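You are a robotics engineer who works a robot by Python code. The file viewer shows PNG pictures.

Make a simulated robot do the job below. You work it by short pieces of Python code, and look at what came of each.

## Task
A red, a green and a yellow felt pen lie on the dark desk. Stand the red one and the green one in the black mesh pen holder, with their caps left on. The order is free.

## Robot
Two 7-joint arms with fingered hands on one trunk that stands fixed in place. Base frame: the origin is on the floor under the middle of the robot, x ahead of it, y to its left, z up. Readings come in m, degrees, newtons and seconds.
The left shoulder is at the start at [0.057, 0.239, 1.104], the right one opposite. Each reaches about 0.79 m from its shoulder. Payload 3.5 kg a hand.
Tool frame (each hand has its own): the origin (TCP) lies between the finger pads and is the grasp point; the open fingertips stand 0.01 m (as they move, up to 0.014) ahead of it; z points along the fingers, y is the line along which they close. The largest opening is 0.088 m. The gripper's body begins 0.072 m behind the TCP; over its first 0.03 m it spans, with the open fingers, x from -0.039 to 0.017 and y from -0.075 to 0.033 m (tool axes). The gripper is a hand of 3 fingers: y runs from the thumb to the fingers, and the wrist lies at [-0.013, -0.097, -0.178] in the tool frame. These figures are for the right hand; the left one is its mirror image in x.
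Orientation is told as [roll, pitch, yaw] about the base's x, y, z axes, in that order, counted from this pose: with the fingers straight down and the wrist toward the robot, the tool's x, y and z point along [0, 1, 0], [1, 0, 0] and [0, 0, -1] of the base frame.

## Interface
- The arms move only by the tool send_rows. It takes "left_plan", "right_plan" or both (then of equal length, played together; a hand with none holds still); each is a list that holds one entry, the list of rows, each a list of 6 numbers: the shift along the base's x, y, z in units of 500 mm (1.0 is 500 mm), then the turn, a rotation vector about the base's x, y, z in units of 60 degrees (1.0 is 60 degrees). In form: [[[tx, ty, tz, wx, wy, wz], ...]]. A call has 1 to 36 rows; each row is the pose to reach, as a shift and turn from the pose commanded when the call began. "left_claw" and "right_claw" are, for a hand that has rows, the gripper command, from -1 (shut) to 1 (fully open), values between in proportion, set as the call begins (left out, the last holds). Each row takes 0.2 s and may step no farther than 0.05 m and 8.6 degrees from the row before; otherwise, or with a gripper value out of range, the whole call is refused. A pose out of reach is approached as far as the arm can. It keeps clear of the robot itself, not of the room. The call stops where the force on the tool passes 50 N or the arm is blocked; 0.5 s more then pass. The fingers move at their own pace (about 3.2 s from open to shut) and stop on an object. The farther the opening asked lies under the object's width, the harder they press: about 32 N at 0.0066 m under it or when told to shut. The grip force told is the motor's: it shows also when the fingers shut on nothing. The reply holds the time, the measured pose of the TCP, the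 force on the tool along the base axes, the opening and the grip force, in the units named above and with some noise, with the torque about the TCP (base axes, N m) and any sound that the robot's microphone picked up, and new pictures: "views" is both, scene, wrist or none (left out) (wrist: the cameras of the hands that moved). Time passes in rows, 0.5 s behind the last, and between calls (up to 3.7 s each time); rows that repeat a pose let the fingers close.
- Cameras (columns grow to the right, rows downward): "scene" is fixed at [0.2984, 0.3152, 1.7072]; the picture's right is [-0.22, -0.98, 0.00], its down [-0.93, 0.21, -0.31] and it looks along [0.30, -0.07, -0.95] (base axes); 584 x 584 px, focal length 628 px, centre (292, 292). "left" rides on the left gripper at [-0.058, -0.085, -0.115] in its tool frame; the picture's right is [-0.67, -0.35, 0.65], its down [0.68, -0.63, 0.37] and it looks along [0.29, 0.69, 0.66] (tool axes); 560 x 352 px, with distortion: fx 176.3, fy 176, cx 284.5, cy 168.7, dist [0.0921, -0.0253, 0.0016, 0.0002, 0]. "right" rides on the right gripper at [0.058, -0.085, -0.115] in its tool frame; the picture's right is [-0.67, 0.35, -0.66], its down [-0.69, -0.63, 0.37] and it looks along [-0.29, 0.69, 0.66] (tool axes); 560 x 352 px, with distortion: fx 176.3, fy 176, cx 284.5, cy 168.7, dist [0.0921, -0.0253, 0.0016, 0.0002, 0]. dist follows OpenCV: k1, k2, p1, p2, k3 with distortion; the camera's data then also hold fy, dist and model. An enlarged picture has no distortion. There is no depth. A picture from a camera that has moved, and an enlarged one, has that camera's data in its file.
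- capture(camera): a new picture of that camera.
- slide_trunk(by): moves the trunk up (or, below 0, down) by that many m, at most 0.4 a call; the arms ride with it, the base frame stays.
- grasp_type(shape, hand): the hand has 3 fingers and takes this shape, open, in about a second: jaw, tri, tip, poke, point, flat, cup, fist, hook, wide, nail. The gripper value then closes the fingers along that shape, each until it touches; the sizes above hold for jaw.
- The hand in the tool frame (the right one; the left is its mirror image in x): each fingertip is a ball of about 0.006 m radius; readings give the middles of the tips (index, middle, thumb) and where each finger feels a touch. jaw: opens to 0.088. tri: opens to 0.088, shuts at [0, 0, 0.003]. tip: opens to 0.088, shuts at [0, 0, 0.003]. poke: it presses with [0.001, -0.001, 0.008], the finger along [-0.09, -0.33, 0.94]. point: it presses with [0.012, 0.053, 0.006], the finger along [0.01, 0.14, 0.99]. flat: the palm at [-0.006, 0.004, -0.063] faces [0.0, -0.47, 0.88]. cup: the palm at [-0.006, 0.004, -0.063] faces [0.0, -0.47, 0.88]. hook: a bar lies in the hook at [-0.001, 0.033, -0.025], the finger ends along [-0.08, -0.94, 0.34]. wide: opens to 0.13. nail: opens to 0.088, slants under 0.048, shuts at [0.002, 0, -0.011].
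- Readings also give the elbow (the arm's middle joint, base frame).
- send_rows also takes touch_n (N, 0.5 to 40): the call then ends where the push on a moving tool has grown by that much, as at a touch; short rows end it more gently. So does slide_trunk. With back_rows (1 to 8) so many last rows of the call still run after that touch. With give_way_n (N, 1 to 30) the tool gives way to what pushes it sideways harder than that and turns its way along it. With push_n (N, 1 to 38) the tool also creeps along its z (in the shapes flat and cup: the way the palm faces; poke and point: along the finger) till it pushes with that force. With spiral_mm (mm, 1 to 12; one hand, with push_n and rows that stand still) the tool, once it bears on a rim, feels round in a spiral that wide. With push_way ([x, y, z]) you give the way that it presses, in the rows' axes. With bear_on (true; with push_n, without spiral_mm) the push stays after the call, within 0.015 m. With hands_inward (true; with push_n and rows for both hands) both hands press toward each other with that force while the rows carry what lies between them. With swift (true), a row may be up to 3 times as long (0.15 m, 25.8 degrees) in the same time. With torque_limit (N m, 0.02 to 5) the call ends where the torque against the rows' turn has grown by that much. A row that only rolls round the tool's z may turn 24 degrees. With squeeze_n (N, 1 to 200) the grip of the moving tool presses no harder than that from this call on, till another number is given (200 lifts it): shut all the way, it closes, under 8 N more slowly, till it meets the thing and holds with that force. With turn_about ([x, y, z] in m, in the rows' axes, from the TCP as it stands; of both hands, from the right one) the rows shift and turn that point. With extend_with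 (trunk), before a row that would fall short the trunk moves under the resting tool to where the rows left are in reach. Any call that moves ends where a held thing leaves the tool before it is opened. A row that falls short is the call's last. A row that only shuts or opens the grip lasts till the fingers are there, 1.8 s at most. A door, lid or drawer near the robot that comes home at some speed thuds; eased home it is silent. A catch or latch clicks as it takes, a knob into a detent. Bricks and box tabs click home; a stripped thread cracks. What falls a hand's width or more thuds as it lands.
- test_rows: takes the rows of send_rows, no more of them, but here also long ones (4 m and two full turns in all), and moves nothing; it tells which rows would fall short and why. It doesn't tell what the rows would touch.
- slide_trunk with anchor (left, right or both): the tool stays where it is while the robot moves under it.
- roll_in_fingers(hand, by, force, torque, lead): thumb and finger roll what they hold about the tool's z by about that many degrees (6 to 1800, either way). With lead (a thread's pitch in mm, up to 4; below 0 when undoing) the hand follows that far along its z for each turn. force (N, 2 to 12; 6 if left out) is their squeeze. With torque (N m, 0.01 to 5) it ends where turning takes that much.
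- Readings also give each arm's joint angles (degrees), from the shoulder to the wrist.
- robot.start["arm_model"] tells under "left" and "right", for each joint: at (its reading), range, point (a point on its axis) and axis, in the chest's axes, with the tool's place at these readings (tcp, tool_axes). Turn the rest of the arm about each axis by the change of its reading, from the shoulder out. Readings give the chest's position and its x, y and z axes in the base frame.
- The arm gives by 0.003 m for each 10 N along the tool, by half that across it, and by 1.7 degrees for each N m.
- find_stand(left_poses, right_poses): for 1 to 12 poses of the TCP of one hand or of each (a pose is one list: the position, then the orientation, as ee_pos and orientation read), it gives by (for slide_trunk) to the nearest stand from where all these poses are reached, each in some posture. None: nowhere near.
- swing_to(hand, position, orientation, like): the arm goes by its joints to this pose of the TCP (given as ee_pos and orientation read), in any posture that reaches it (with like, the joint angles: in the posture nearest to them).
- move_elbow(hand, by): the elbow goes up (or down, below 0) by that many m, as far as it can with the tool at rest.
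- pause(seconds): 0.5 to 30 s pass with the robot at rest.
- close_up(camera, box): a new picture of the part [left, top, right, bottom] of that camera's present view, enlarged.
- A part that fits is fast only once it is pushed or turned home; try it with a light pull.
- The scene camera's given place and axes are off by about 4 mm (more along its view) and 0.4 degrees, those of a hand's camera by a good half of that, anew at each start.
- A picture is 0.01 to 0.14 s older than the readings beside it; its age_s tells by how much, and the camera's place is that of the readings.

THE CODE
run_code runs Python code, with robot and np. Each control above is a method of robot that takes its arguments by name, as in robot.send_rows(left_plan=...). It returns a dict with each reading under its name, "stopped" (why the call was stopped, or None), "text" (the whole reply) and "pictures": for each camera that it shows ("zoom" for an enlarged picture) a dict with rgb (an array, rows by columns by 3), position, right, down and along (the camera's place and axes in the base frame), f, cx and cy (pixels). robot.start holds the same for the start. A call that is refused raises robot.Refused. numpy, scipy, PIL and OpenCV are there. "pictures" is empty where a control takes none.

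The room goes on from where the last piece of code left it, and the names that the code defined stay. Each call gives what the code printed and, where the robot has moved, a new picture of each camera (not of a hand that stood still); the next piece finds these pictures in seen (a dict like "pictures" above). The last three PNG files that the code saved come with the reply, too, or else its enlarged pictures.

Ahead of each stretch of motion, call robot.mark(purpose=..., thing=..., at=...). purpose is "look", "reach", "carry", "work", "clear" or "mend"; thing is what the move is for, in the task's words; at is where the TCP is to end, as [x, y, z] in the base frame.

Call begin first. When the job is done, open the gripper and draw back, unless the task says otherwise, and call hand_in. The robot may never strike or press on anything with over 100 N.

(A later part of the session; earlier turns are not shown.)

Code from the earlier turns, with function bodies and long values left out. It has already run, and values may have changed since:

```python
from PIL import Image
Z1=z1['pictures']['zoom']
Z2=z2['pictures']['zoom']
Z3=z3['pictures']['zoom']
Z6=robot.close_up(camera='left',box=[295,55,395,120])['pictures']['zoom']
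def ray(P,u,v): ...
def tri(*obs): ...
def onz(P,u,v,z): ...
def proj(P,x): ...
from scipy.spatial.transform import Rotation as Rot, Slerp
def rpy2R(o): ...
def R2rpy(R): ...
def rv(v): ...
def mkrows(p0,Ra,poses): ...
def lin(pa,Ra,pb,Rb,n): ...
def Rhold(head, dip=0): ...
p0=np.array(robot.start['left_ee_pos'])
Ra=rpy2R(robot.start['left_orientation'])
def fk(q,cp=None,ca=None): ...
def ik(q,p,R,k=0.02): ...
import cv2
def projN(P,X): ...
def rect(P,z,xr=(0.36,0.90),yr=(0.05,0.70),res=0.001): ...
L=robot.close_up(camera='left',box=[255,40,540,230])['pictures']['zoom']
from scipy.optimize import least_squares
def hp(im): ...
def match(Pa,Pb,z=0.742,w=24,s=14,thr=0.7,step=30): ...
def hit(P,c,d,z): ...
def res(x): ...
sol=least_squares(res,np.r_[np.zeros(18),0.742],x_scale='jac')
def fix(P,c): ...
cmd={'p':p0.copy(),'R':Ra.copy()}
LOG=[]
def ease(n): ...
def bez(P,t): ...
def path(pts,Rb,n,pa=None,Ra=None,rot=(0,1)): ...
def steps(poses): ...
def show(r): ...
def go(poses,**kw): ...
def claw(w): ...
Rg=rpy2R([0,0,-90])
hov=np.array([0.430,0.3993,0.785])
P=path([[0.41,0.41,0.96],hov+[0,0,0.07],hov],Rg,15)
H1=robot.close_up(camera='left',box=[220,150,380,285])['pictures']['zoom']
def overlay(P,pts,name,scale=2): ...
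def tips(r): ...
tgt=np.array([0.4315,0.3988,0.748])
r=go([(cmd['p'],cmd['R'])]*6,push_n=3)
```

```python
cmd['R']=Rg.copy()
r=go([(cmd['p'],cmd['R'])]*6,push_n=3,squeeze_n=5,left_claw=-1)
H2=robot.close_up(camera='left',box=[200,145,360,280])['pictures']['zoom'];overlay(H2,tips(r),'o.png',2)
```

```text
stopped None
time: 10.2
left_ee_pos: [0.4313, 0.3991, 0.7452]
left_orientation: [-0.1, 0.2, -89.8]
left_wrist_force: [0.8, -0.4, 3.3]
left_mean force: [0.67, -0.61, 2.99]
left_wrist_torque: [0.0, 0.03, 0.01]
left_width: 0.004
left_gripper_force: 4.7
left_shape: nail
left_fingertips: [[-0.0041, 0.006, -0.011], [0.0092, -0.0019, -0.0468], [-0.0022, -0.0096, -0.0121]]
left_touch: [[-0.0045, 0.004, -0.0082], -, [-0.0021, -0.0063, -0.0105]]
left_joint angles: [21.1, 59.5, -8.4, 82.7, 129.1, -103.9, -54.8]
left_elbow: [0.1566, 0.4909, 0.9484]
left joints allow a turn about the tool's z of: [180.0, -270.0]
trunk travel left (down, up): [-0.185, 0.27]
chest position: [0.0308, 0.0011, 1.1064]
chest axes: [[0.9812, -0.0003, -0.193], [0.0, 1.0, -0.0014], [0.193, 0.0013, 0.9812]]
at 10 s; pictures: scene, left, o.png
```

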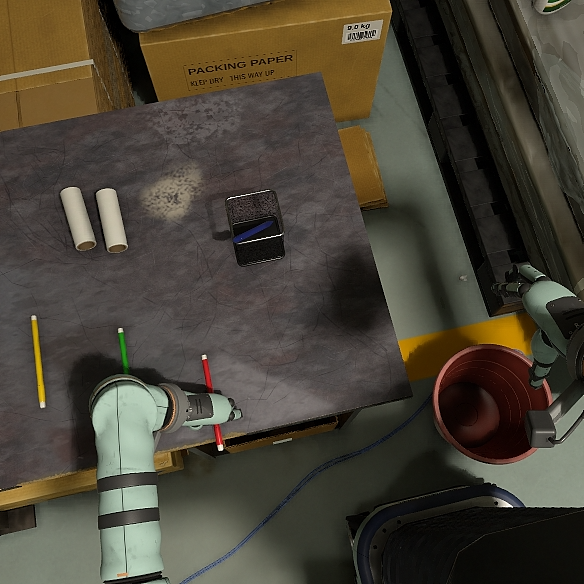

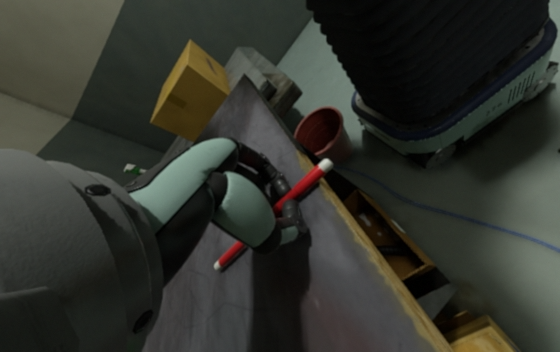

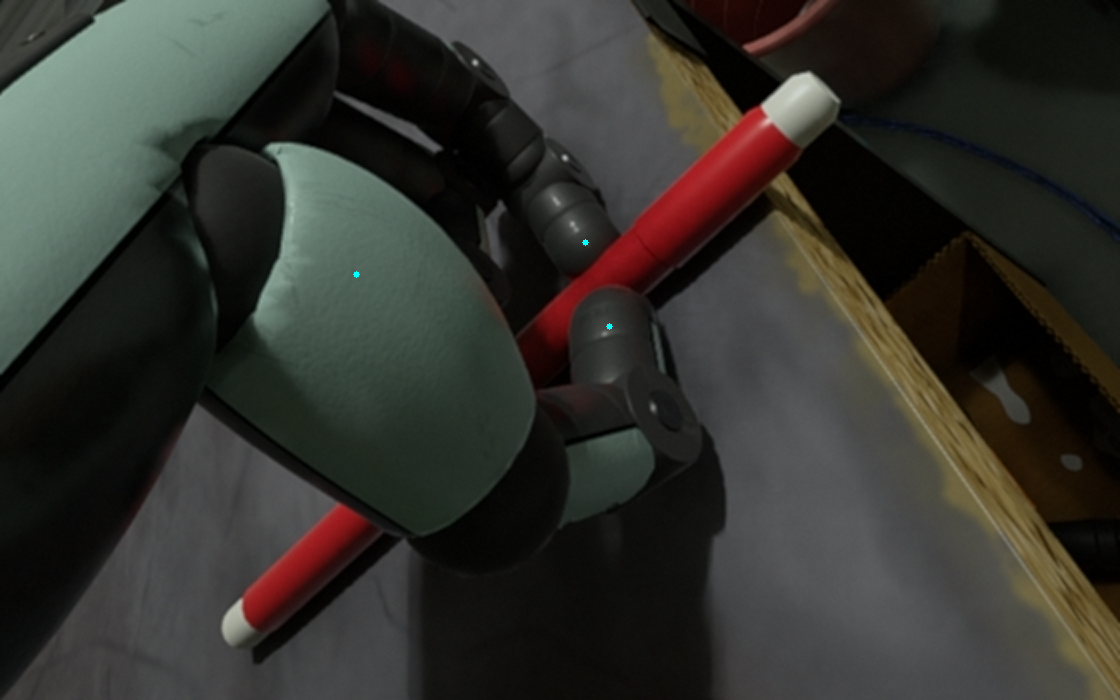

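```python
cmd['R']=Rg.copy()
robot.mark(purpose='carry',thing='red felt pen',at=[0.725,0.255,0.865])
pz=cmd['p'].copy()
r=go([(pz+[0,0,d],Rg) for d in (0.006,0.014,0.022,0.032,0.044,0.056)])
H3=robot.close_up(camera='left',box=[200,145,360,280])['pictures']['zoom'];overlay(H3,tips(r),'o.png',2)
```

```text
stopped None
time: 11.9
left_ee_pos: [0.432, 0.3995, 0.8001]
left_orientation: [-0.1, 0.2, -89.8]
left_wrist_force: [-0.4, 0.8, 0.2]
left_wrist_torque: [0.03, -0.01, 0.01]
left_width: 0.0036
left_gripper_force: 5.5
left_shape: nail
left_fingertips: [[-0.0047, 0.0057, -0.0106], [0.0092, -0.0019, -0.0468], [-0.0022, -0.0096, -0.0121]]
left_touch: [[-0.0036, 0.0031, -0.0091], -, [-0.0024, -0.0049, -0.0098]]
left_joint angles: [21.8, 66.2, -7.4, 88.3, 136.0, -105.4, -48.7]
left_elbow: [0.1536, 0.5059, 0.9827]
left joints allow a turn about the tool's z of: [180.0, -160.0]
trunk travel left (down, up): [-0.185, 0.27]
chest position: [0.0309, 0.0015, 1.1063]
chest axes: [[0.9812, -0.0003, -0.1932], [0.0, 1.0, -0.0017], [0.1932, 0.0017, 0.9812]]
at 12 s; pictures: scene, left, o.png
```

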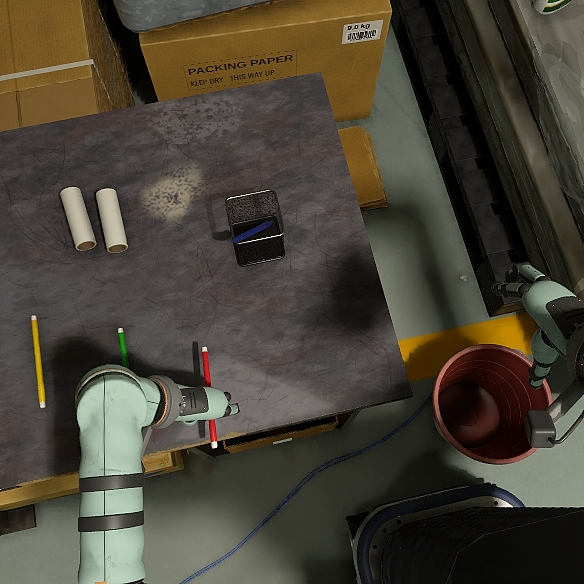

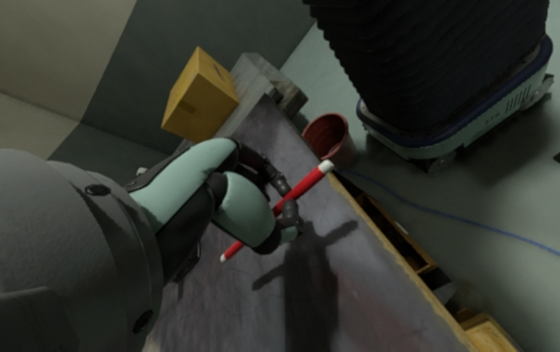

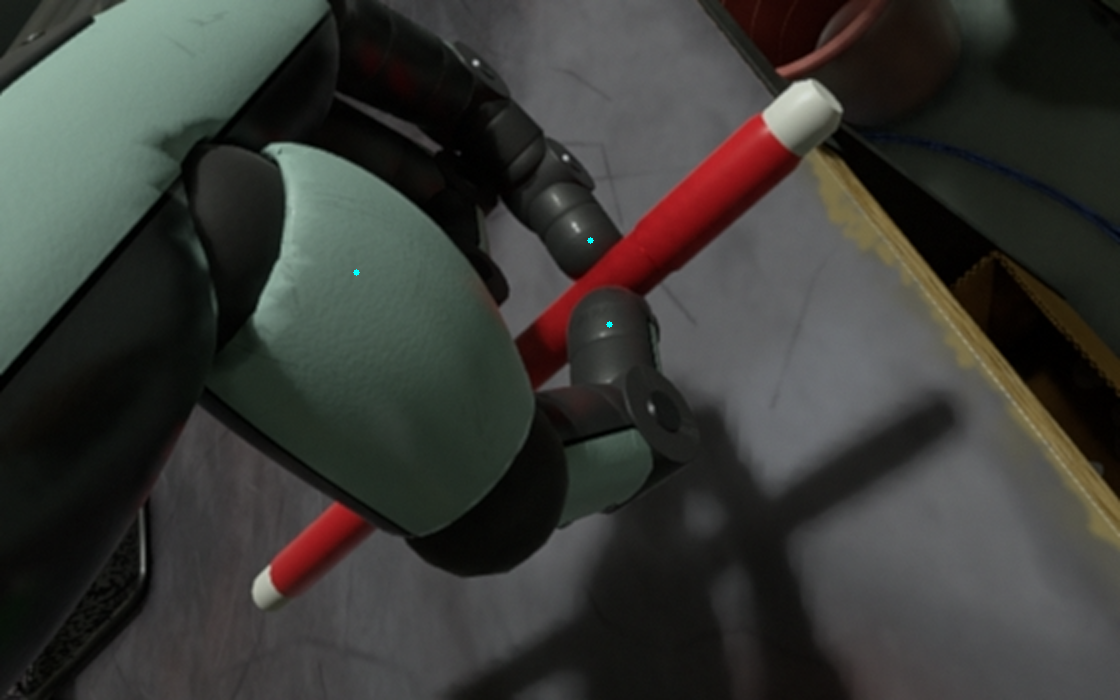

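```python
sol=least_squares(lambda x:np.r_[res(x),(x[18]-0.7498)/0.0007],sol.x,x_scale='jac');print(sol.x)
CS=sol.x[:6];zd=sol.x[18]
F2=fix(Z2,CS)
for n,uv in dict(rfar=(404,153),rcap=(456,436),rnear=(473,527),gfar=(79.5,50),gcap=(119,325),gnear=(131.5,414)).items(): print(n,onz(F2,*uv,zd+0.0042))
for n,uv in dict(near=(1243/3,247/3),cap=(1022/3,441/3),far=(440/3,933/3)).items(): print('hand',n,onz(H1,*uv,zd+0.0042))
F1=fix(Z1,CS);F3=fix(Z3,sol.x[12:18]);F6=fix(Z6,sol.x[6:12])
RIM=np.array([tri((F1,183,398),(F3,203,101),(F6,208,204))[0],tri((F1,457,340),(F3,310,206),(F6,318,80))[0],tri((F1,398,91),(F3,384,165),(F6,236,48))[0],tri((F1,126,143),(F3,288,68),(F6,140,159))[0]]);print(RIM)
BT=tri((F1,174,382),(F3,208,91),(F6,199,190))[0];BB=tri((F1,400,270),(F3,319,247),(F6,309,172))[0];print(BT,BB)
for n,uv in dict(near=(320,372),far=(260,111),left=(147,270),right=(434,215)).items():print(n,onz(F1,*uv,RIM[:,2].mean()))
S3=fix(robot.close_up(camera='scene',box=[150,335,275,460])['pictures']['zoom'],CS);overlay(S3,tips(r),'o.png',2)
```

```text
[ 0.0008  0.0005 -0.0028 -0.3238 -0.0097 -0.0156 -0.0001 -0.0023  0.0007
  0.309   0.0879  0.0032 -0.0002  0.0021  0.0016  0.2647  0.0151 -0.0274
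  0.7497]
rfar [0.53   0.3976 0.7539]
rcap [0.4173 0.3978 0.7539]
rnear [0.3827 0.3977 0.7539]
gfar [0.5997 0.5168 0.7539]
gcap [0.4873 0.5171 0.7539]
gnear [0.4526 0.5172 0.7539]
hand near [0.3844 0.4003 0.7539]
hand cap [0.4184 0.401  0.7539]
hand far [0.5301 0.401  0.7539]
[[0.6613 0.3142 0.8465]
 [0.6613 0.2421 0.8474]
 [0.7336 0.2421 0.8459]
 [0.7327 0.3147 0.8463]]
[0.6621 0.3143 0.8552] [0.7251 0.2463 0.7554]
near [0.6605 0.2782 0.8465]
far [0.7353 0.2785 0.8465]
left [0.6976 0.3155 0.8465]
right [0.6967 0.2408 0.8465]
at 12 s; pictures: o.png
```

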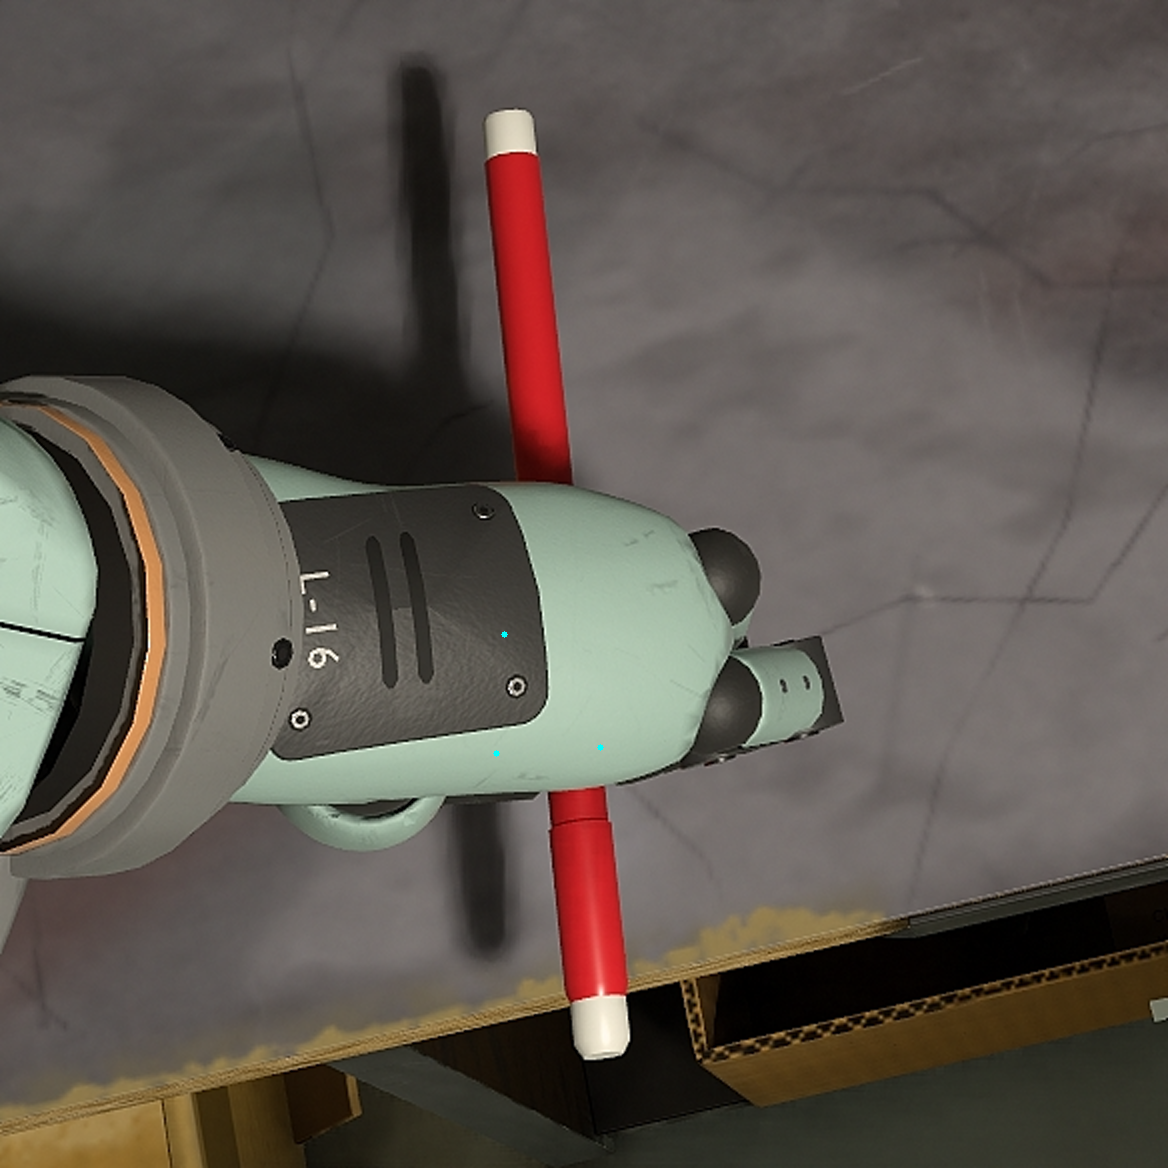

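```python
def Cm(P): return np.array([P['right'],P['down'],P['along']]).T
def lc(P,c):
    # left-camera correction given in the start pose's base axes, carried along with the camera
    T=Cm(P)@Cm(L).T;return np.r_[T@c[:3],T@c[3:]]
def fixL(P,c=None): return fix(P,lc(P,CL if c is None else c))
S3raw=robot.close_up(camera='scene',box=[150,335,275,460])['pictures']['zoom']
def res2(x):
    cs,cl,z=x[:6],x[6:12],x[18];out=[res(x)*3,[(z-0.7498)/0.0007]]
    out[0][-18:]/=3
    f2=fix(Z2,cs);h1=fixL(H1,cl)
    for a,b in (((404.5,162),(456/3,921/3)),((471,515),(1217/3,275/3))):
        out.append((onz(f2,*a,z+0.0042)-onz(h1,*b,z+0.0042))[:2]/0.0006)
    # fingertip balls seen in H1
    tp=tips(LOG[0])
    for t,uv in ((tp[0],(686/3,272/3)),(tp[2],(786/3,510/3))):
        o,d=ray(h1,*uv);out.append(np.cross(t-o,d)/0.0007)
    return np.concatenate(out)
sol=least_squares(res2,sol.x,x_scale='jac');print(sol.x,sol.fun[-10:])
CS,CL,CR=sol.x[:6],sol.x[6:12],sol.x[12:18]
F1=fix(Z1,CS);F2=fix(Z2,CS);F3=fix(Z3,CR);F6=fix(Z6,CL)
RIM=np.array([tri((F1,183,398),(F3,203,101),(F6,208,204))[0],tri((F1,457,340),(F3,310,206),(F6,318,80))[0],tri((F1,398,91),(F3,384,165),(F6,236,48))[0],tri((F1,126,143),(F3,288,68),(F6,140,159))[0]]);print(RIM)
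BT=tri((F1,174,382),(F3,208,91),(F6,199,190))[0];BB=tri((F1,400,270),(F3,319,247),(F6,309,172))[0];print(BT,BB)
for n,uv in dict(near=(320,372),far=(260,111),left=(147,270),right=(434,215)).items():print(n,onz(F1,*uv,RIM[:,2].mean()))
for n,uv in dict(rfar=(404,153),rcap=(456,436),rnear=(473,527),gfar=(79.5,50),gcap=(119,325),gnear=(131.5,414)).items(): print(n,onz(F2,*uv,0.754))
def intool(r,x): return rpy2R(r['left_orientation']).T@(x-np.array(r['left_ee_pos']))
s3=fix(S3raw,CS);h3=fixL(H3)
a=tri((s3,510/2,133/2),(h3,269/2,590/2));b=tri((s3,600/2,1025/2),(h3,803/2,117/2))
print(a,b,intool(r,a[0]),intool(r,b[0]),np.linalg.norm(a[0]-b[0]))
```

```text
[ 0.0015  0.0018 -0.0031 -0.2923 -0.0393 -0.0187  0.0011 -0.0013  0.0007
  0.3849  0.0841  0.0323  0.0008  0.0039  0.0013  0.2874 -0.0065 -0.035
  0.7498] [-0.6059  0.4215 -0.007  -0.5    -0.1878  0.2174 -0.3074 -0.1509  0.5586
 -0.4461]
[[0.6623 0.316  0.8466]
 [0.6623 0.2439 0.8475]
 [0.7347 0.2439 0.8459]
 [0.7337 0.3165 0.8464]]
[0.6631 0.316  0.8553] [0.7263 0.2482 0.7553]
near [0.6615 0.28   0.8466]
far [0.7363 0.2802 0.8466]
left [0.6986 0.3173 0.8466]
right [0.6977 0.2426 0.8466]
rfar [0.5311 0.3994 0.754 ]
rcap [0.4184 0.3996 0.754 ]
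rnear [0.3838 0.3995 0.754 ]
gfar [0.6008 0.5186 0.754 ]
gcap [0.4885 0.5188 0.754 ]
gnear [0.4537 0.519  0.754 ]
(array([0.5265, 0.393 , 0.8035]), array([0.0005, 0.0005])) (array([0.3888, 0.403 , 0.8112]), array([0.0003, 0.0003])) [ 0.0944  0.0068 -0.0036] [-0.0432 -0.0037 -0.011 ] 0.13827836932880258
at 12 s; pictures: 035_zoom.png
```

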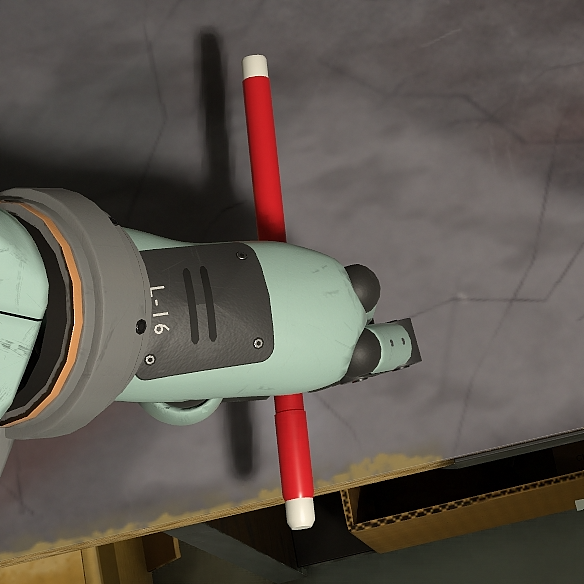

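```python
penlo=np.array([0.099,0.007,-0.003]);penhi=np.array([-0.048,-0.004,-0.011])
Rh=Rhold(-62,16)
pre=np.array([0.716,0.279,0.872])-Rh@penlo
fin=np.array([0.721,0.277,0.772])-Rh@penlo
print(pre,fin,Rh@(penhi-penlo)/0.147)
P=path([cmd['p']+[0.02,0,0.12],pre+[-0.08,0.06,0.085],pre],Rh,24);print(steps(P))
for p,R in P[::2]:print(p,p+R@penlo)
t=robot.test_rows(left_plan=[mkrows(cmd['p'],cmd['R'],P+lin(pre,Rh,fin,Rh,4))]);print(t['text'])
if 'every row' in t['text'] and steps(P)[1]<8.6:
    r=go(P)
    H4=robot.close_up(camera='left',box=[170,145,360,335])['pictures']['zoom'];overlay(fixL(H4),[pre+Rh@penlo,pre+Rh@penhi]+list(RIM),'o.png',3)
    S4=robot.close_up(camera='scene',box=[190,125,340,275])['pictures']['zoom'];overlay(fix(S4,CS),[pre+Rh@penlo,pre+Rh@penhi]+list(RIM),'o2.png',2)
```

```text
[0.724  0.2491 0.9663] [0.729  0.2471 0.8663] [ 0.0388 -0.2323  0.9763]
(np.float64(0.026537250661392148), np.float64(7.51520917432895))
[0.4323 0.399  0.8063] [0.5314 0.3945 0.8083]
[0.4371 0.398  0.8241] [0.5363 0.4019 0.8223]
[0.4484 0.3944 0.8502] [0.546  0.4102 0.8419]
[0.4683 0.3866 0.8819] [0.5615 0.4158 0.8641]
[0.4976 0.3739 0.9155] [0.5824 0.4159 0.8857]
[0.5347 0.3566 0.947 ] [0.6072 0.4085 0.9034]
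[0.5762 0.336  0.9723] [0.6334 0.3932 0.9147]
[0.6178 0.3142 0.9882] [0.6583 0.3715 0.918 ]
[0.6554 0.2932 0.9936] [0.6798 0.3462 0.9133]
[0.6858 0.275  0.9897] [0.6965 0.3208 0.9022]
[0.7075 0.2608 0.98  ] [0.7078 0.2989 0.8883]
[0.7205 0.2516 0.9698] [0.7143 0.2835 0.876 ]
every row is in reach
left fingertips at the last pose, as now bent (base frame): [[0.73, 0.257, 0.872], [0.705, 0.288, 0.87], [0.715, 0.252, 0.87]]
stopped None
time: 17.8
left_ee_pos: [0.7248, 0.2485, 0.9652]
left_orientation: [-74.3, 0.3, 28.1]
left_wrist_force: [0.0, 0.4, -0.4]
left_wrist_torque: [0.03, -0.01, -0.02]
left_width: 0.0032
left_gripper_force: 5.0
left_shape: nail
left_fingertips: [[-0.0039, 0.0059, -0.0098], [0.0075, -0.0023, -0.048], [-0.0022, -0.0096, -0.0121]]
left_touch: [[-0.0026, 0.0023, -0.0088], -, [-0.0023, -0.0061, -0.01]]
left_joint angles: [56.0, 58.5, -39.9, 78.1, 73.2, -15.6, 85.8]
left_elbow: [0.2815, 0.4477, 1.0089]
left joints allow a turn about the tool's z of: [70.0, -100.0]
trunk travel left (down, up): [-0.185, 0.27]
chest position: [0.0332, 0.0024, 1.1049]
chest axes: [[0.9807, -0.0003, -0.1954], [0.0, 1.0, -0.0014], [0.1954, 0.0013, 0.9807]]
at 18 s; pictures: scene, left, o.png, o2.png
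```

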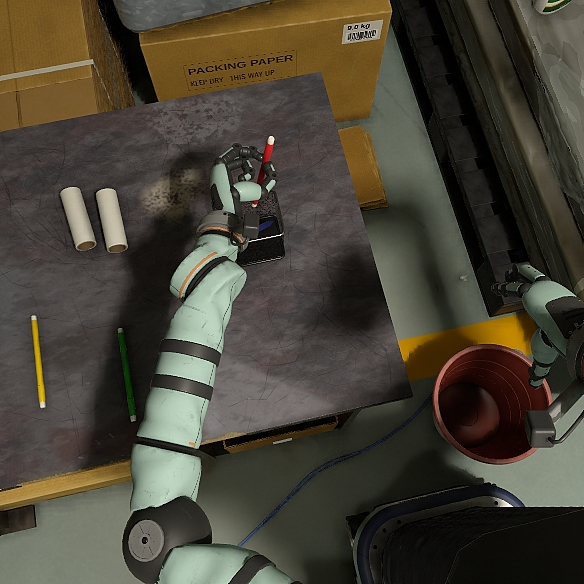

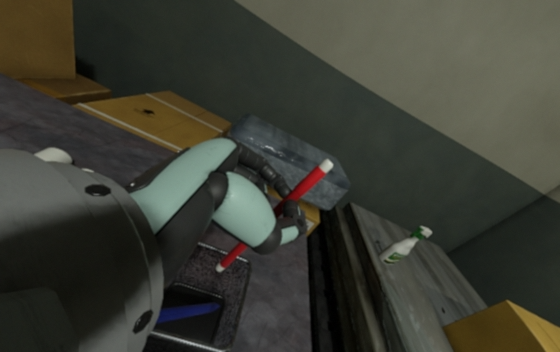

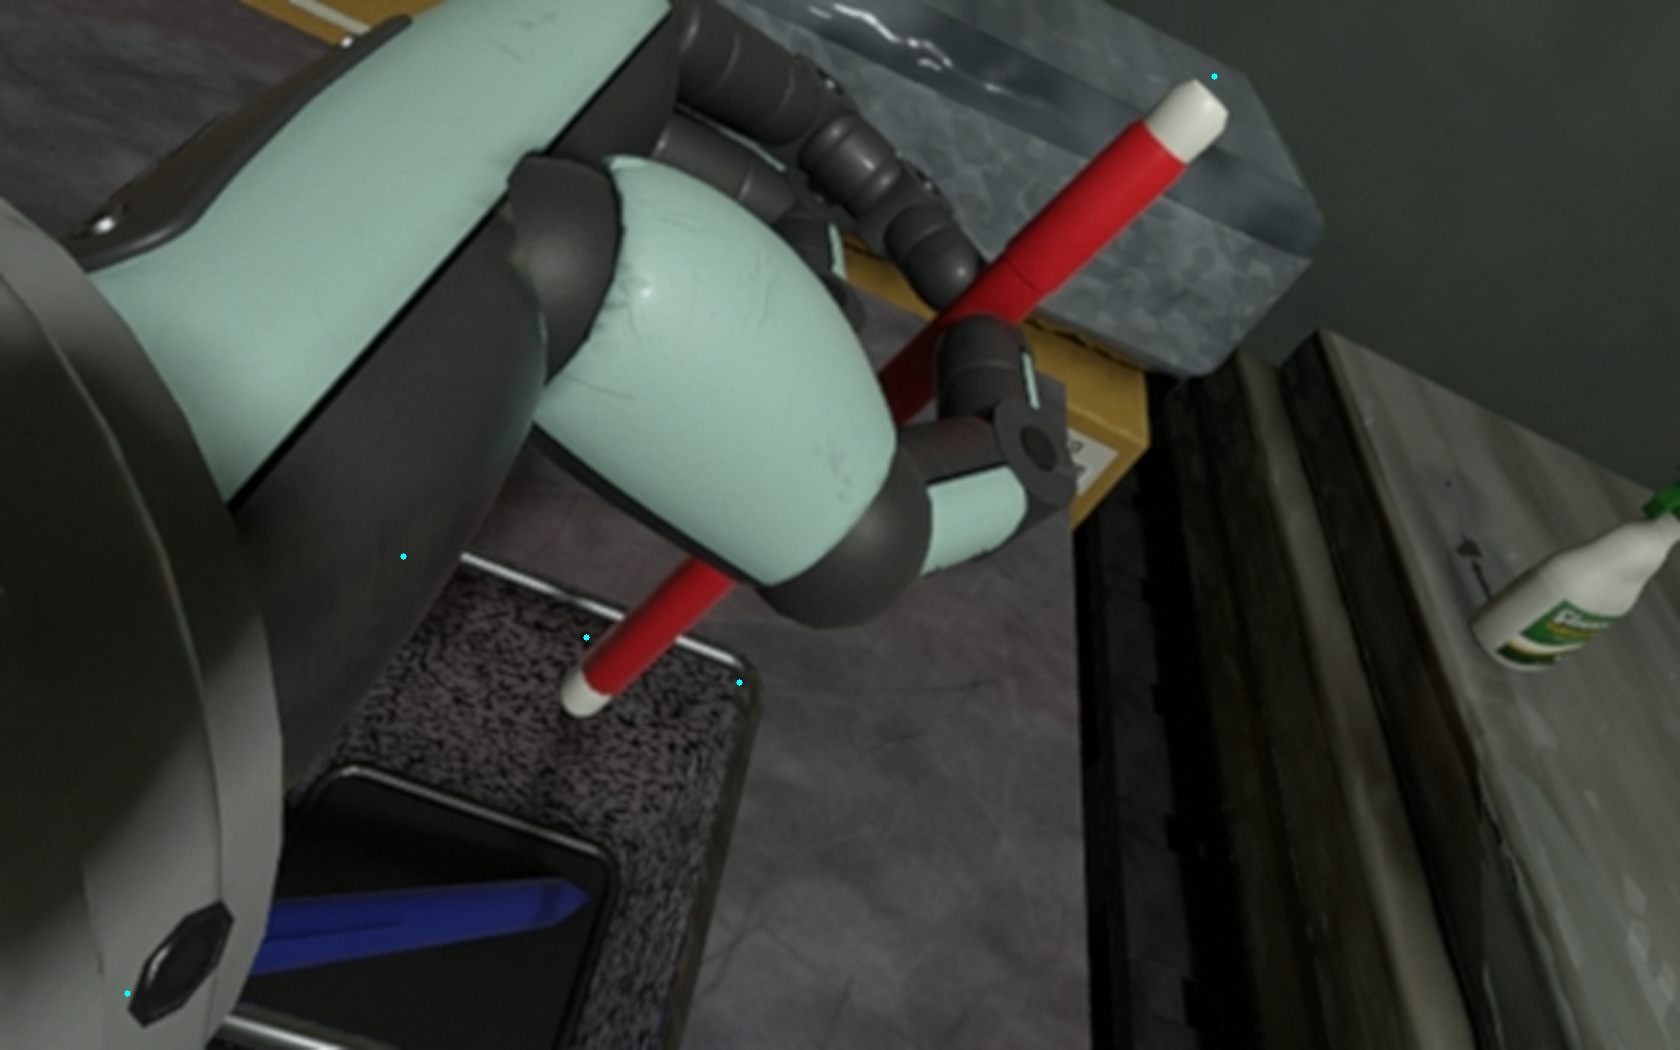

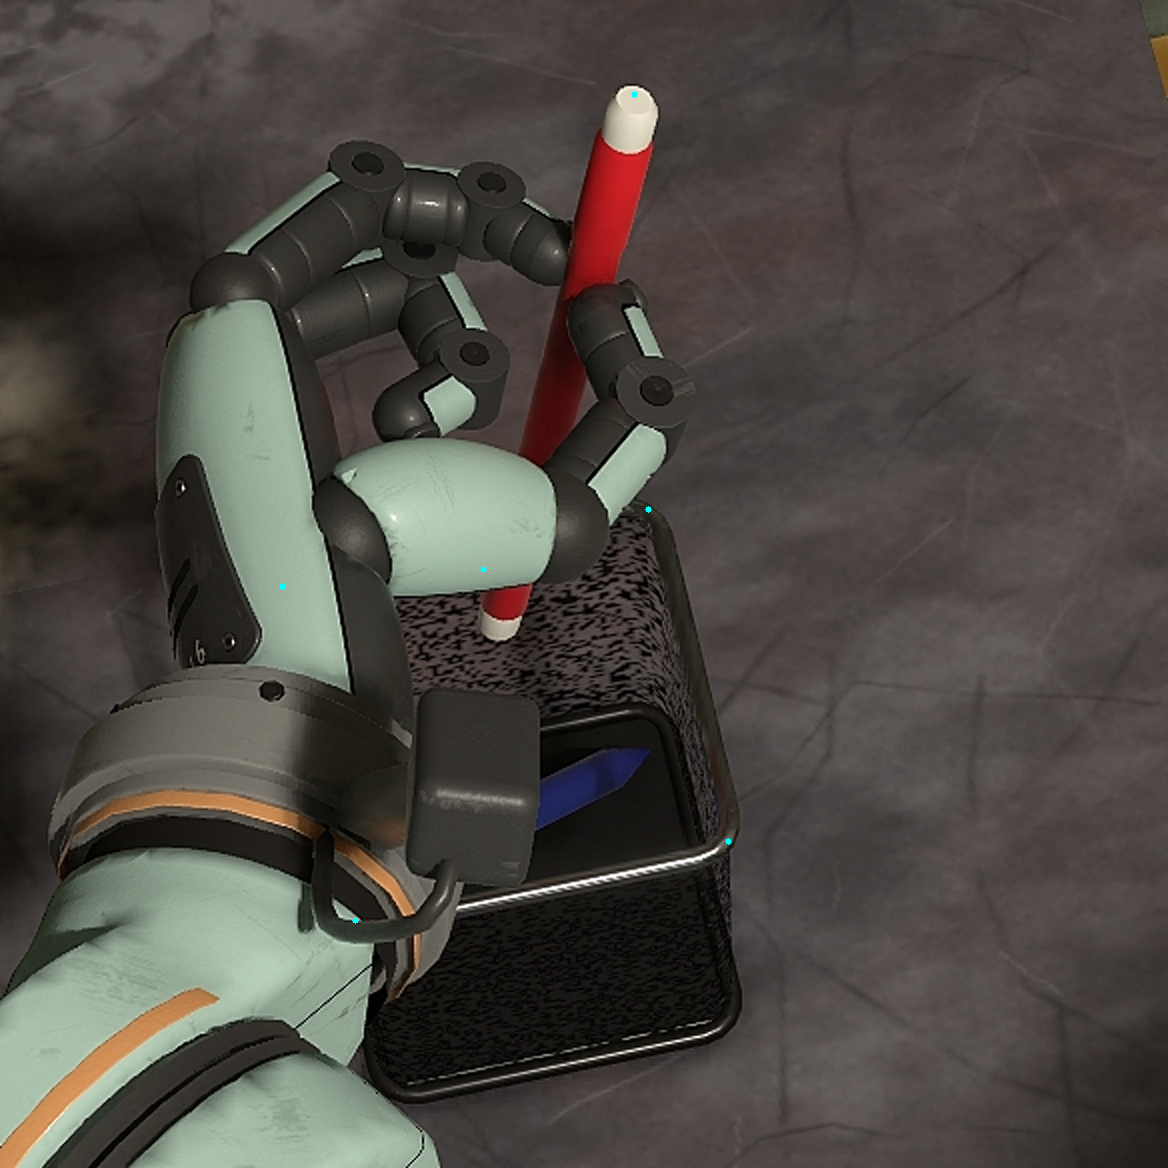

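```python
s4=fix(S4,CS);h4=fixL(H4)
a=tri((s4,501/2,618/2),(h4,586/3,692/3));b=tri((s4,630/2,116/2),(h4,1186/3,122/3))
print(a,b,intool(r,a[0]),intool(r,b[0]),np.linalg.norm(a[0]-b[0]))
def onsphere(P,u,v,c,rad):
    o,d=ray(P,u,v);t=(c-o)@d;h=rad**2-np.sum((o+t*d-c)**2);return [o+(t+s*np.sqrt(max(h,0)))*d for s in(-1,1)]
pin=(tips(r)[0]+tips(r)[2])/2+Rh[:,2]*0.002;print(pin)
print(onsphere(s4,501/2,618/2,pin,0.098)[1],onsphere(h4,586/3,692/3,pin,0.098)[1])
print('corner',onz(h4,750/3,672/3,0.8466),'far rim',onz(h4,540/3,583/3,0.8466),'right',onz(h4,715/3,870/3,0.8466),'near',onz(h4,290/3,1037/3,0.8466),'blue tip',onz(h4,590/3,898/3,0.755))
```

```text
(array([0.6901, 0.2787, 0.9028]), array([0.0006, 0.0006])) (array([0.7217, 0.2451, 1.0088]), array([0.0007, 0.0007])) [ 0.0718 -0.016  -0.0245] [-0.0423 -0.0046 -0.0103] 0.1155667912630816
[0.7195 0.2545 0.9706]
[0.7031 0.278  0.8768] [0.7048 0.2758 0.876 ]
corner [0.7371 0.2424 0.8466] far rim [0.7387 0.2903 0.8466] right [0.6999 0.2394 0.8466] near [0.6628 0.2937 0.8466] blue tip [0.7273 0.2452 0.755 ]
at 18 s; pictures: none, as the robot has not moved
```

```python
r4=r;r3=LOG[4]
lo_w=np.array([0.704,0.277,0.8765]);ax=(pin-lo_w)/np.linalg.norm(pin-lo_w)
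R4=rpy2R(r4['left_orientation']);pin_t=intool(r4,pin);ax_t=R4.T@ax;print(pin_t,ax_t)
def align(a,b):
    b=np.array(b)/np.linalg.norm(b);v=np.cross(a,b);return Rot.from_rotvec(v/np.linalg.norm(v)*np.arcsin(np.linalg.norm(v))).as_matrix()
def segd(a0,a1,b0,b1):
    t=np.linspace(0,1,150)[:,None];A=a0+(a1-a0)*t;B=b0+(b1-b0)*t
    return np.linalg.norm(A[:,None]-B[None],axis=2).min()
rimpts=np.vstack([np.linspace(RIM[i],RIM[(i+1)%4],8) for i in range(4)])+[0,0,0.0025]
BB=np.array([0.7268,0.2467,0.7553]);bt=BT+[0,0,0.005]
def plan(axw,cross,zp,dh=0):
    axw=np.array(axw)/np.linalg.norm(axw)
    Rf=rv(axw*dh)@align(ax,axw)@R4
    pinw=np.r_[cross,0.8466]+axw*(zp-0.8466)/axw[2]
    pf=pinw-Rf@pin_t;lo=pinw-axw*0.1025
    print('tcp',pf,'lo',lo,'blue dist',segd(lo,pinw,BB,BT),'blue top in tool',Rf.T@(bt-pf),'z axis',Rf[:,2],'y axis',Rf[:,1])
    return pf,Rf
for dh in (0,10,20,30,-10): plan([0.06,-0.28,0.958],[0.727,0.254],0.869,dh)
pf,Rf=plan([0.06,-0.28,0.958],[0.727,0.254],0.869,0)
def toworld(r,x): return np.array(r['left_ee_pos'])+x@rpy2R(r['left_orientation']).T
T=(np.vstack([rimpts,bt])-pf)@Rf
overlay(s3,toworld(r3,T),'o.png',2)
RC=fix(robot.close_up(camera='right',box=[130,0,290,130])['pictures']['zoom'],CR);overlay(RC,[lo_w],'o2.png',3)
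```

```text
[-0.003  -0.0019 -0.009 ] [-0.9996  0.0266  0.0069]
tcp [0.734  0.2415 0.8639] lo [0.7223 0.2762 0.7708] blue dist 0.015077599600011204 blue top in tool [ 0.0271 -0.0307 -0.0945] z axis [ 0.4516 -0.8505 -0.2697] y axis [0.8916 0.4414 0.101 ]
tcp [0.7351 0.2426 0.8641] lo [0.7223 0.2762 0.7708] blue dist 0.015077599600011204 blue top in tool [ 0.0275 -0.0155 -0.098 ] z axis [ 0.5994 -0.7596 -0.2524] y axis [0.7997 0.5819 0.1478]
tcp [0.7361 0.2439 0.8644] lo [0.7223 0.2762 0.7708] blue dist 0.015077599600011204 blue top in tool [ 0.0279  0.0001 -0.0989] z axis [ 0.7289 -0.6458 -0.2272] y axis [0.6836 0.7045 0.1909]
tcp [0.7368 0.2453 0.8648] lo [0.7223 0.2762 0.7708] blue dist 0.015077599600011204 blue top in tool [ 0.0283  0.0157 -0.097 ] z axis [ 0.8364 -0.5124 -0.1949] y axis [0.5467 0.8054 0.229 ]
tcp [0.7327 0.2406 0.8637] lo [0.7223 0.2762 0.7708] blue dist 0.015077599600011204 blue top in tool [ 0.0267 -0.0451 -0.0883] z axis [ 0.2902 -0.9155 -0.2786] y axis [0.9564 0.2873 0.0519]
tcp [0.734  0.2415 0.8639] lo [0.7223 0.2762 0.7708] blue dist 0.015077599600011204 blue top in tool [ 0.0271 -0.0307 -0.0945] z axis [ 0.4516 -0.8505 -0.2697] y axis [0.8916 0.4414 0.101 ]
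at 18 s; pictures: o.png, o2.png
```

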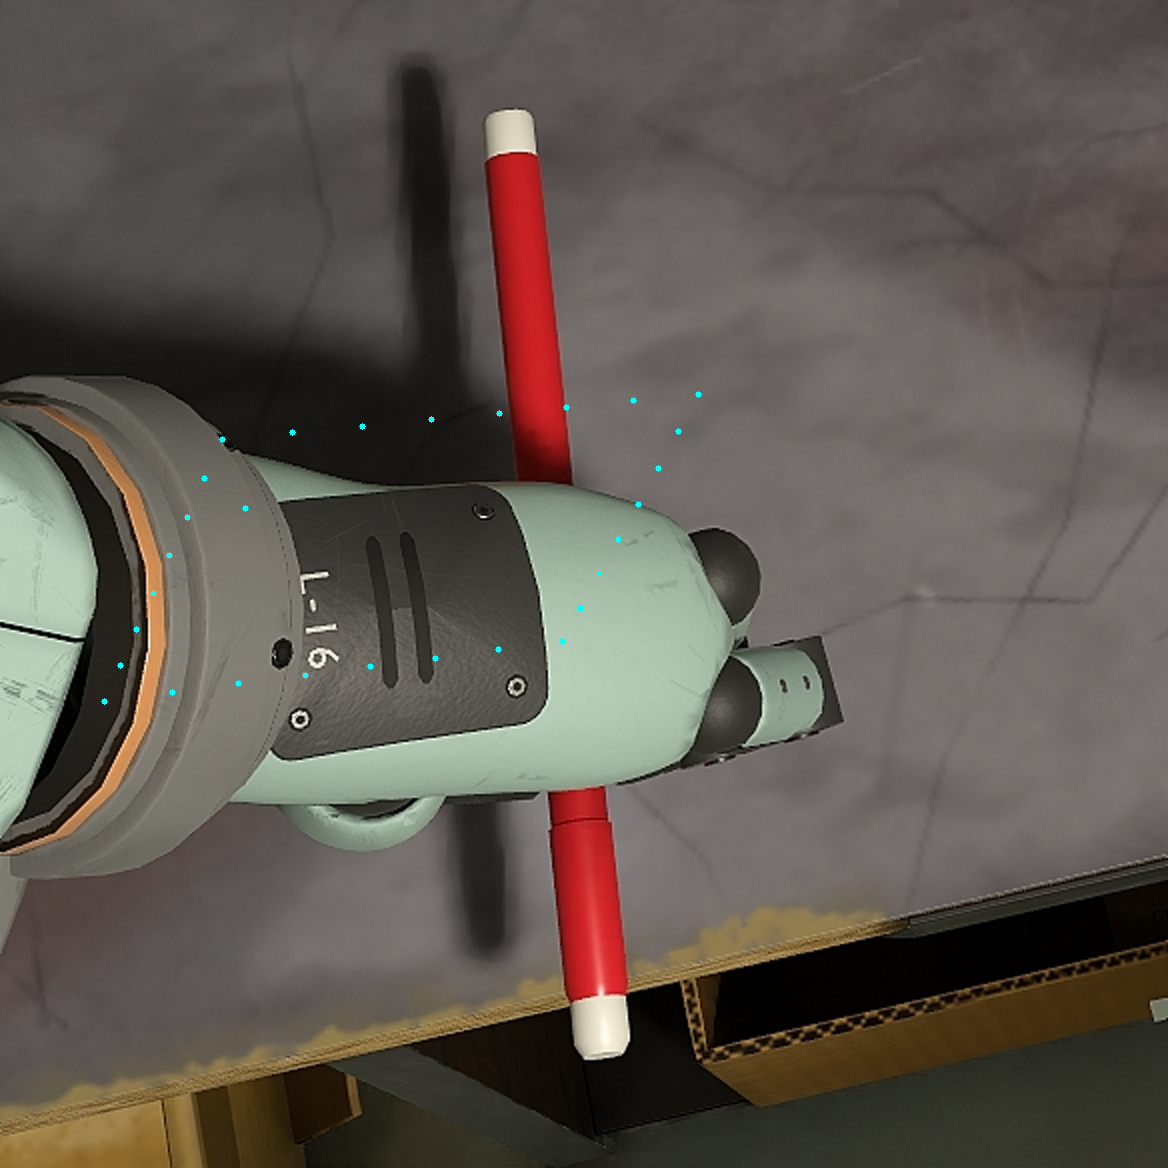

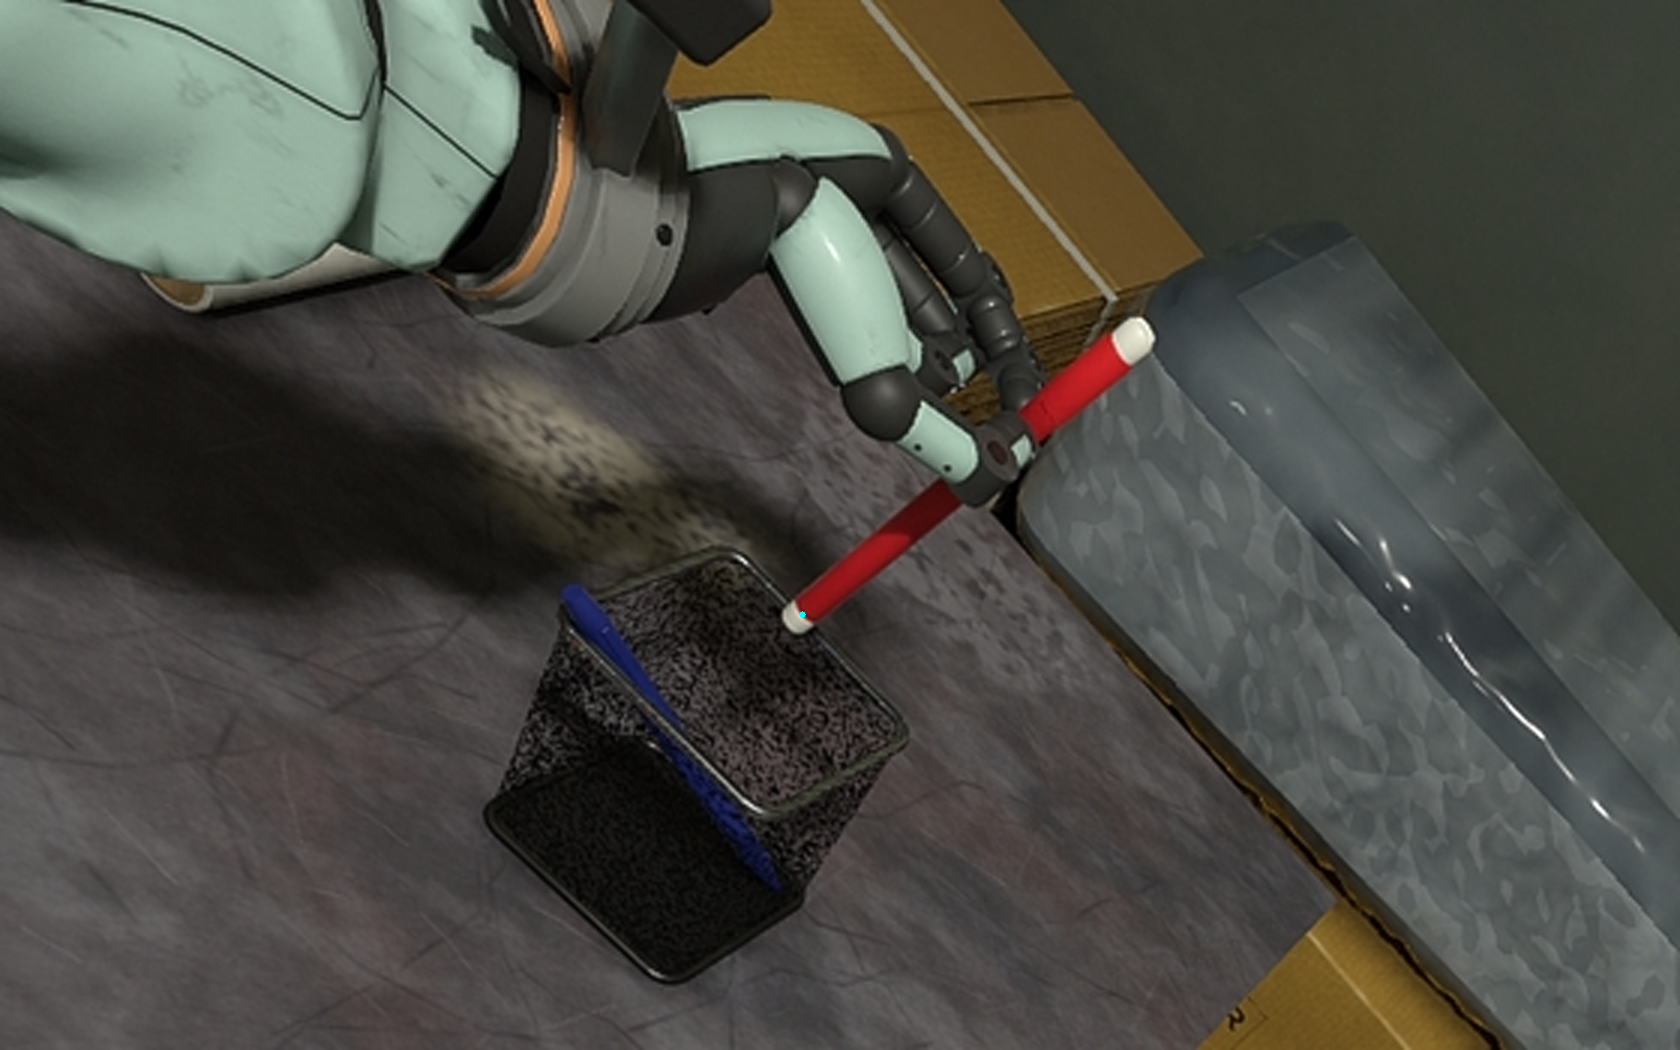

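```python
J={}
for n,(u,v) in dict(ip=((656,391),(996,453)),mcp=((563,537),(883,402)),mdip=((473,355),(936,362)),ipip=((366,164),(993,272)),lo=((501,618),(797,617)),hi=((630,116),(1134,338)),imcp=((228,290),(888,152))).items():
    x,e=tri((s4,u[0]/2,u[1]/2),(RC,v[0]/3,v[1]/3));J[n]=intool(r4,x);print(n,x,e,J[n])
for axw,dh,zp in (([0.07,-0.33,0.94],15,0.872),([0.07,-0.33,0.94],20,0.872),([0.10,-0.36,0.93],15,0.871)):
    pf,Rf=plan(axw,[0.727,0.254],zp,dh)
    print(' ip low',pf+Rf@(J['ip']+[0.016,0,0]),'mcp',pf+Rf@J['mcp'],'mid low',pf+Rf@(J['mdip']+[0.014,0,0]))
```

```text
ip [0.6907 0.2491 0.9743] [0.0002 0.0002] [-0.0042 -0.0298 -0.0184]
mcp [0.6681 0.2694 0.9742] [0.0003 0.0003] [ 0.0037 -0.0402 -0.0458]
mdip [0.7066 0.2776 0.9689] [0.0006 0.0006] [ 0.0057 -0.0024 -0.034 ]
ipip [0.7396 0.2887 0.98  ] [0.0008 0.0008] [-0.0067  0.0319 -0.0314]
lo [0.7043 0.278  0.8741] [0.0002 0.0002] [ 0.0973 -0.0037 -0.0097]
hi [0.7225 0.2458 1.0078] [0.0002 0.0002] [-0.0413 -0.0035 -0.0102]
imcp [0.7152 0.3145 0.9921] [0.0008 0.0008] [-0.0091  0.0225 -0.0678]
tcp [0.7361 0.2411 0.867 ] lo [0.7217 0.279  0.7755] blue dist 0.01655724615702317 blue top in tool [ 0.0353 -0.0084 -0.0984] z axis [ 0.6616 -0.6934 -0.2854] y axis [0.7485 0.6338 0.1951]
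 ip low [0.701  0.239  0.8553] mcp [0.6754 0.2486 0.8687] mid low [0.7109 0.2699 0.8577]
tcp [0.7365 0.2417 0.8671] lo [0.7217 0.279  0.7755] blue dist 0.01655724615702317 blue top in tool [ 0.0355 -0.0006 -0.0985] z axis [ 0.7242 -0.6348 -0.2695] y axis [0.688  0.6916 0.2199]
 ip low [0.7021 0.2369 0.8544] mcp [0.6754 0.2443 0.8672] mid low [0.7093 0.2684 0.8573]
tcp [0.7367 0.2408 0.8656] lo [0.7194 0.2814 0.7759] blue dist 0.016148738103975296 blue top in tool [ 0.0384 -0.0088 -0.0978] z axis [ 0.6559 -0.6806 -0.3265] y axis [0.7511 0.6315 0.1924]
 ip low [0.7013 0.2388 0.8549] mcp [0.6761 0.2479 0.8694] mid low [0.7111 0.2697 0.8581]
at 18 s; pictures: none, as the robot has not moved
```

```python
ax=R4@np.array([-1,0.008,0]);ax/=np.linalg.norm(ax);pin_t=np.array([-0.003,-0.003,-0.0095])
pf,Rf=plan([0.08,-0.34,0.937],[0.727,0.2535],0.872,20)
up=pf+[-0.002,0.005,0.018]
P=path([cmd['p']+[0.006,-0.002,-0.03],up],Rf,10);print(steps(P))
for p,R in P:print(p,p+R@np.array([0.102,-0.0035,-0.0097]))
t=robot.test_rows(left_plan=[mkrows(cmd['p'],cmd['R'],P+lin(up,Rf,pf,Rf,2))]);print(t['text'])
if 'every row' in t['text']:
    robot.mark(purpose='carry',thing='red felt pen',at=list(map(float,pf)))
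    r=go(P)
    RC=fix(robot.close_up(camera='right',box=[140,40,260,130])['pictures']['zoom'],CR);overlay(RC,[],'o2.png',3)
    H5=robot.close_up(camera='left',box=[170,145,360,335])['pictures']['zoom'];overlay(fixL(H5),[],'o.png',2)
    S5=robot.close_up(camera='scene',box=[190,135,330,275])['pictures']['zoom'];overlay(fix(S5,CS),[bt],'o3.png',2)
```

```text
tcp [0.7379 0.2415 0.8671] lo [0.721  0.2791 0.776 ] blue dist 0.016139312872714588 blue top in tool [ 0.0377 -0.0007 -0.0989] z axis [ 0.7227 -0.6276 -0.2894] y axis [0.6871 0.6976 0.203 ]
(np.float64(0.01156649680108283), np.float64(2.8711957886144956))
[0.7245 0.2489 0.9635] [0.7041 0.2806 0.8682]
[0.7255 0.2486 0.9583] [0.7055 0.2809 0.8631]
[0.7268 0.2482 0.9509] [0.7073 0.2813 0.8559]
[0.7283 0.2478 0.9417] [0.7093 0.2818 0.8469]
[0.73   0.2474 0.931 ] [0.7114 0.2825 0.8365]
[0.7316 0.2471 0.9196] [0.7135 0.2832 0.8253]
[0.7331 0.2468 0.9082] [0.7154 0.2839 0.8142]
[0.7344 0.2466 0.8978] [0.717  0.2845 0.8042]
[0.7353 0.2465 0.8897] [0.7182 0.285  0.7963]
[0.7359 0.2465 0.8851] [0.7189 0.2853 0.7917]
every row is in reach
left fingertips at the last pose, as now bent (base frame): [[0.735, 0.251, 0.873], [0.701, 0.273, 0.872], [0.722, 0.241, 0.869]]
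stopped None
time: 20.8
left_ee_pos: [0.7368, 0.2459, 0.8839]
left_orientation: [-72.8, -11.5, 45.4]
left_wrist_force: [0.1, 0.2, 1.2]
left_wrist_torque: [0.0, 0.0, 0.04]
left_width: 0.0032
left_gripper_force: 4.8
left_shape: nail
left_fingertips: [[-0.0039, 0.0059, -0.0098], [0.0075, -0.0023, -0.048], [-0.0022, -0.0096, -0.0121]]
left_touch: [[-0.0034, 0.0022, -0.0089], -, [-0.0016, -0.0056, -0.0098]]
left_joint angles: [40.2, 25.3, -6.5, 75.9, 12.1, -22.3, 96.8]
left_elbow: [0.2578, 0.3386, 0.873]
left joints allow a turn about the tool's z of: [70.0, -130.0]
trunk travel left (down, up): [-0.185, 0.27]
chest position: [0.0331, 0.002, 1.1049]
chest axes: [[0.9807, -0.0002, -0.1953], [0.0, 1.0, -0.001], [0.1953, 0.001, 0.9807]]
at 21 s; pictures: scene, left, o2.png, o.png, o3.png
```

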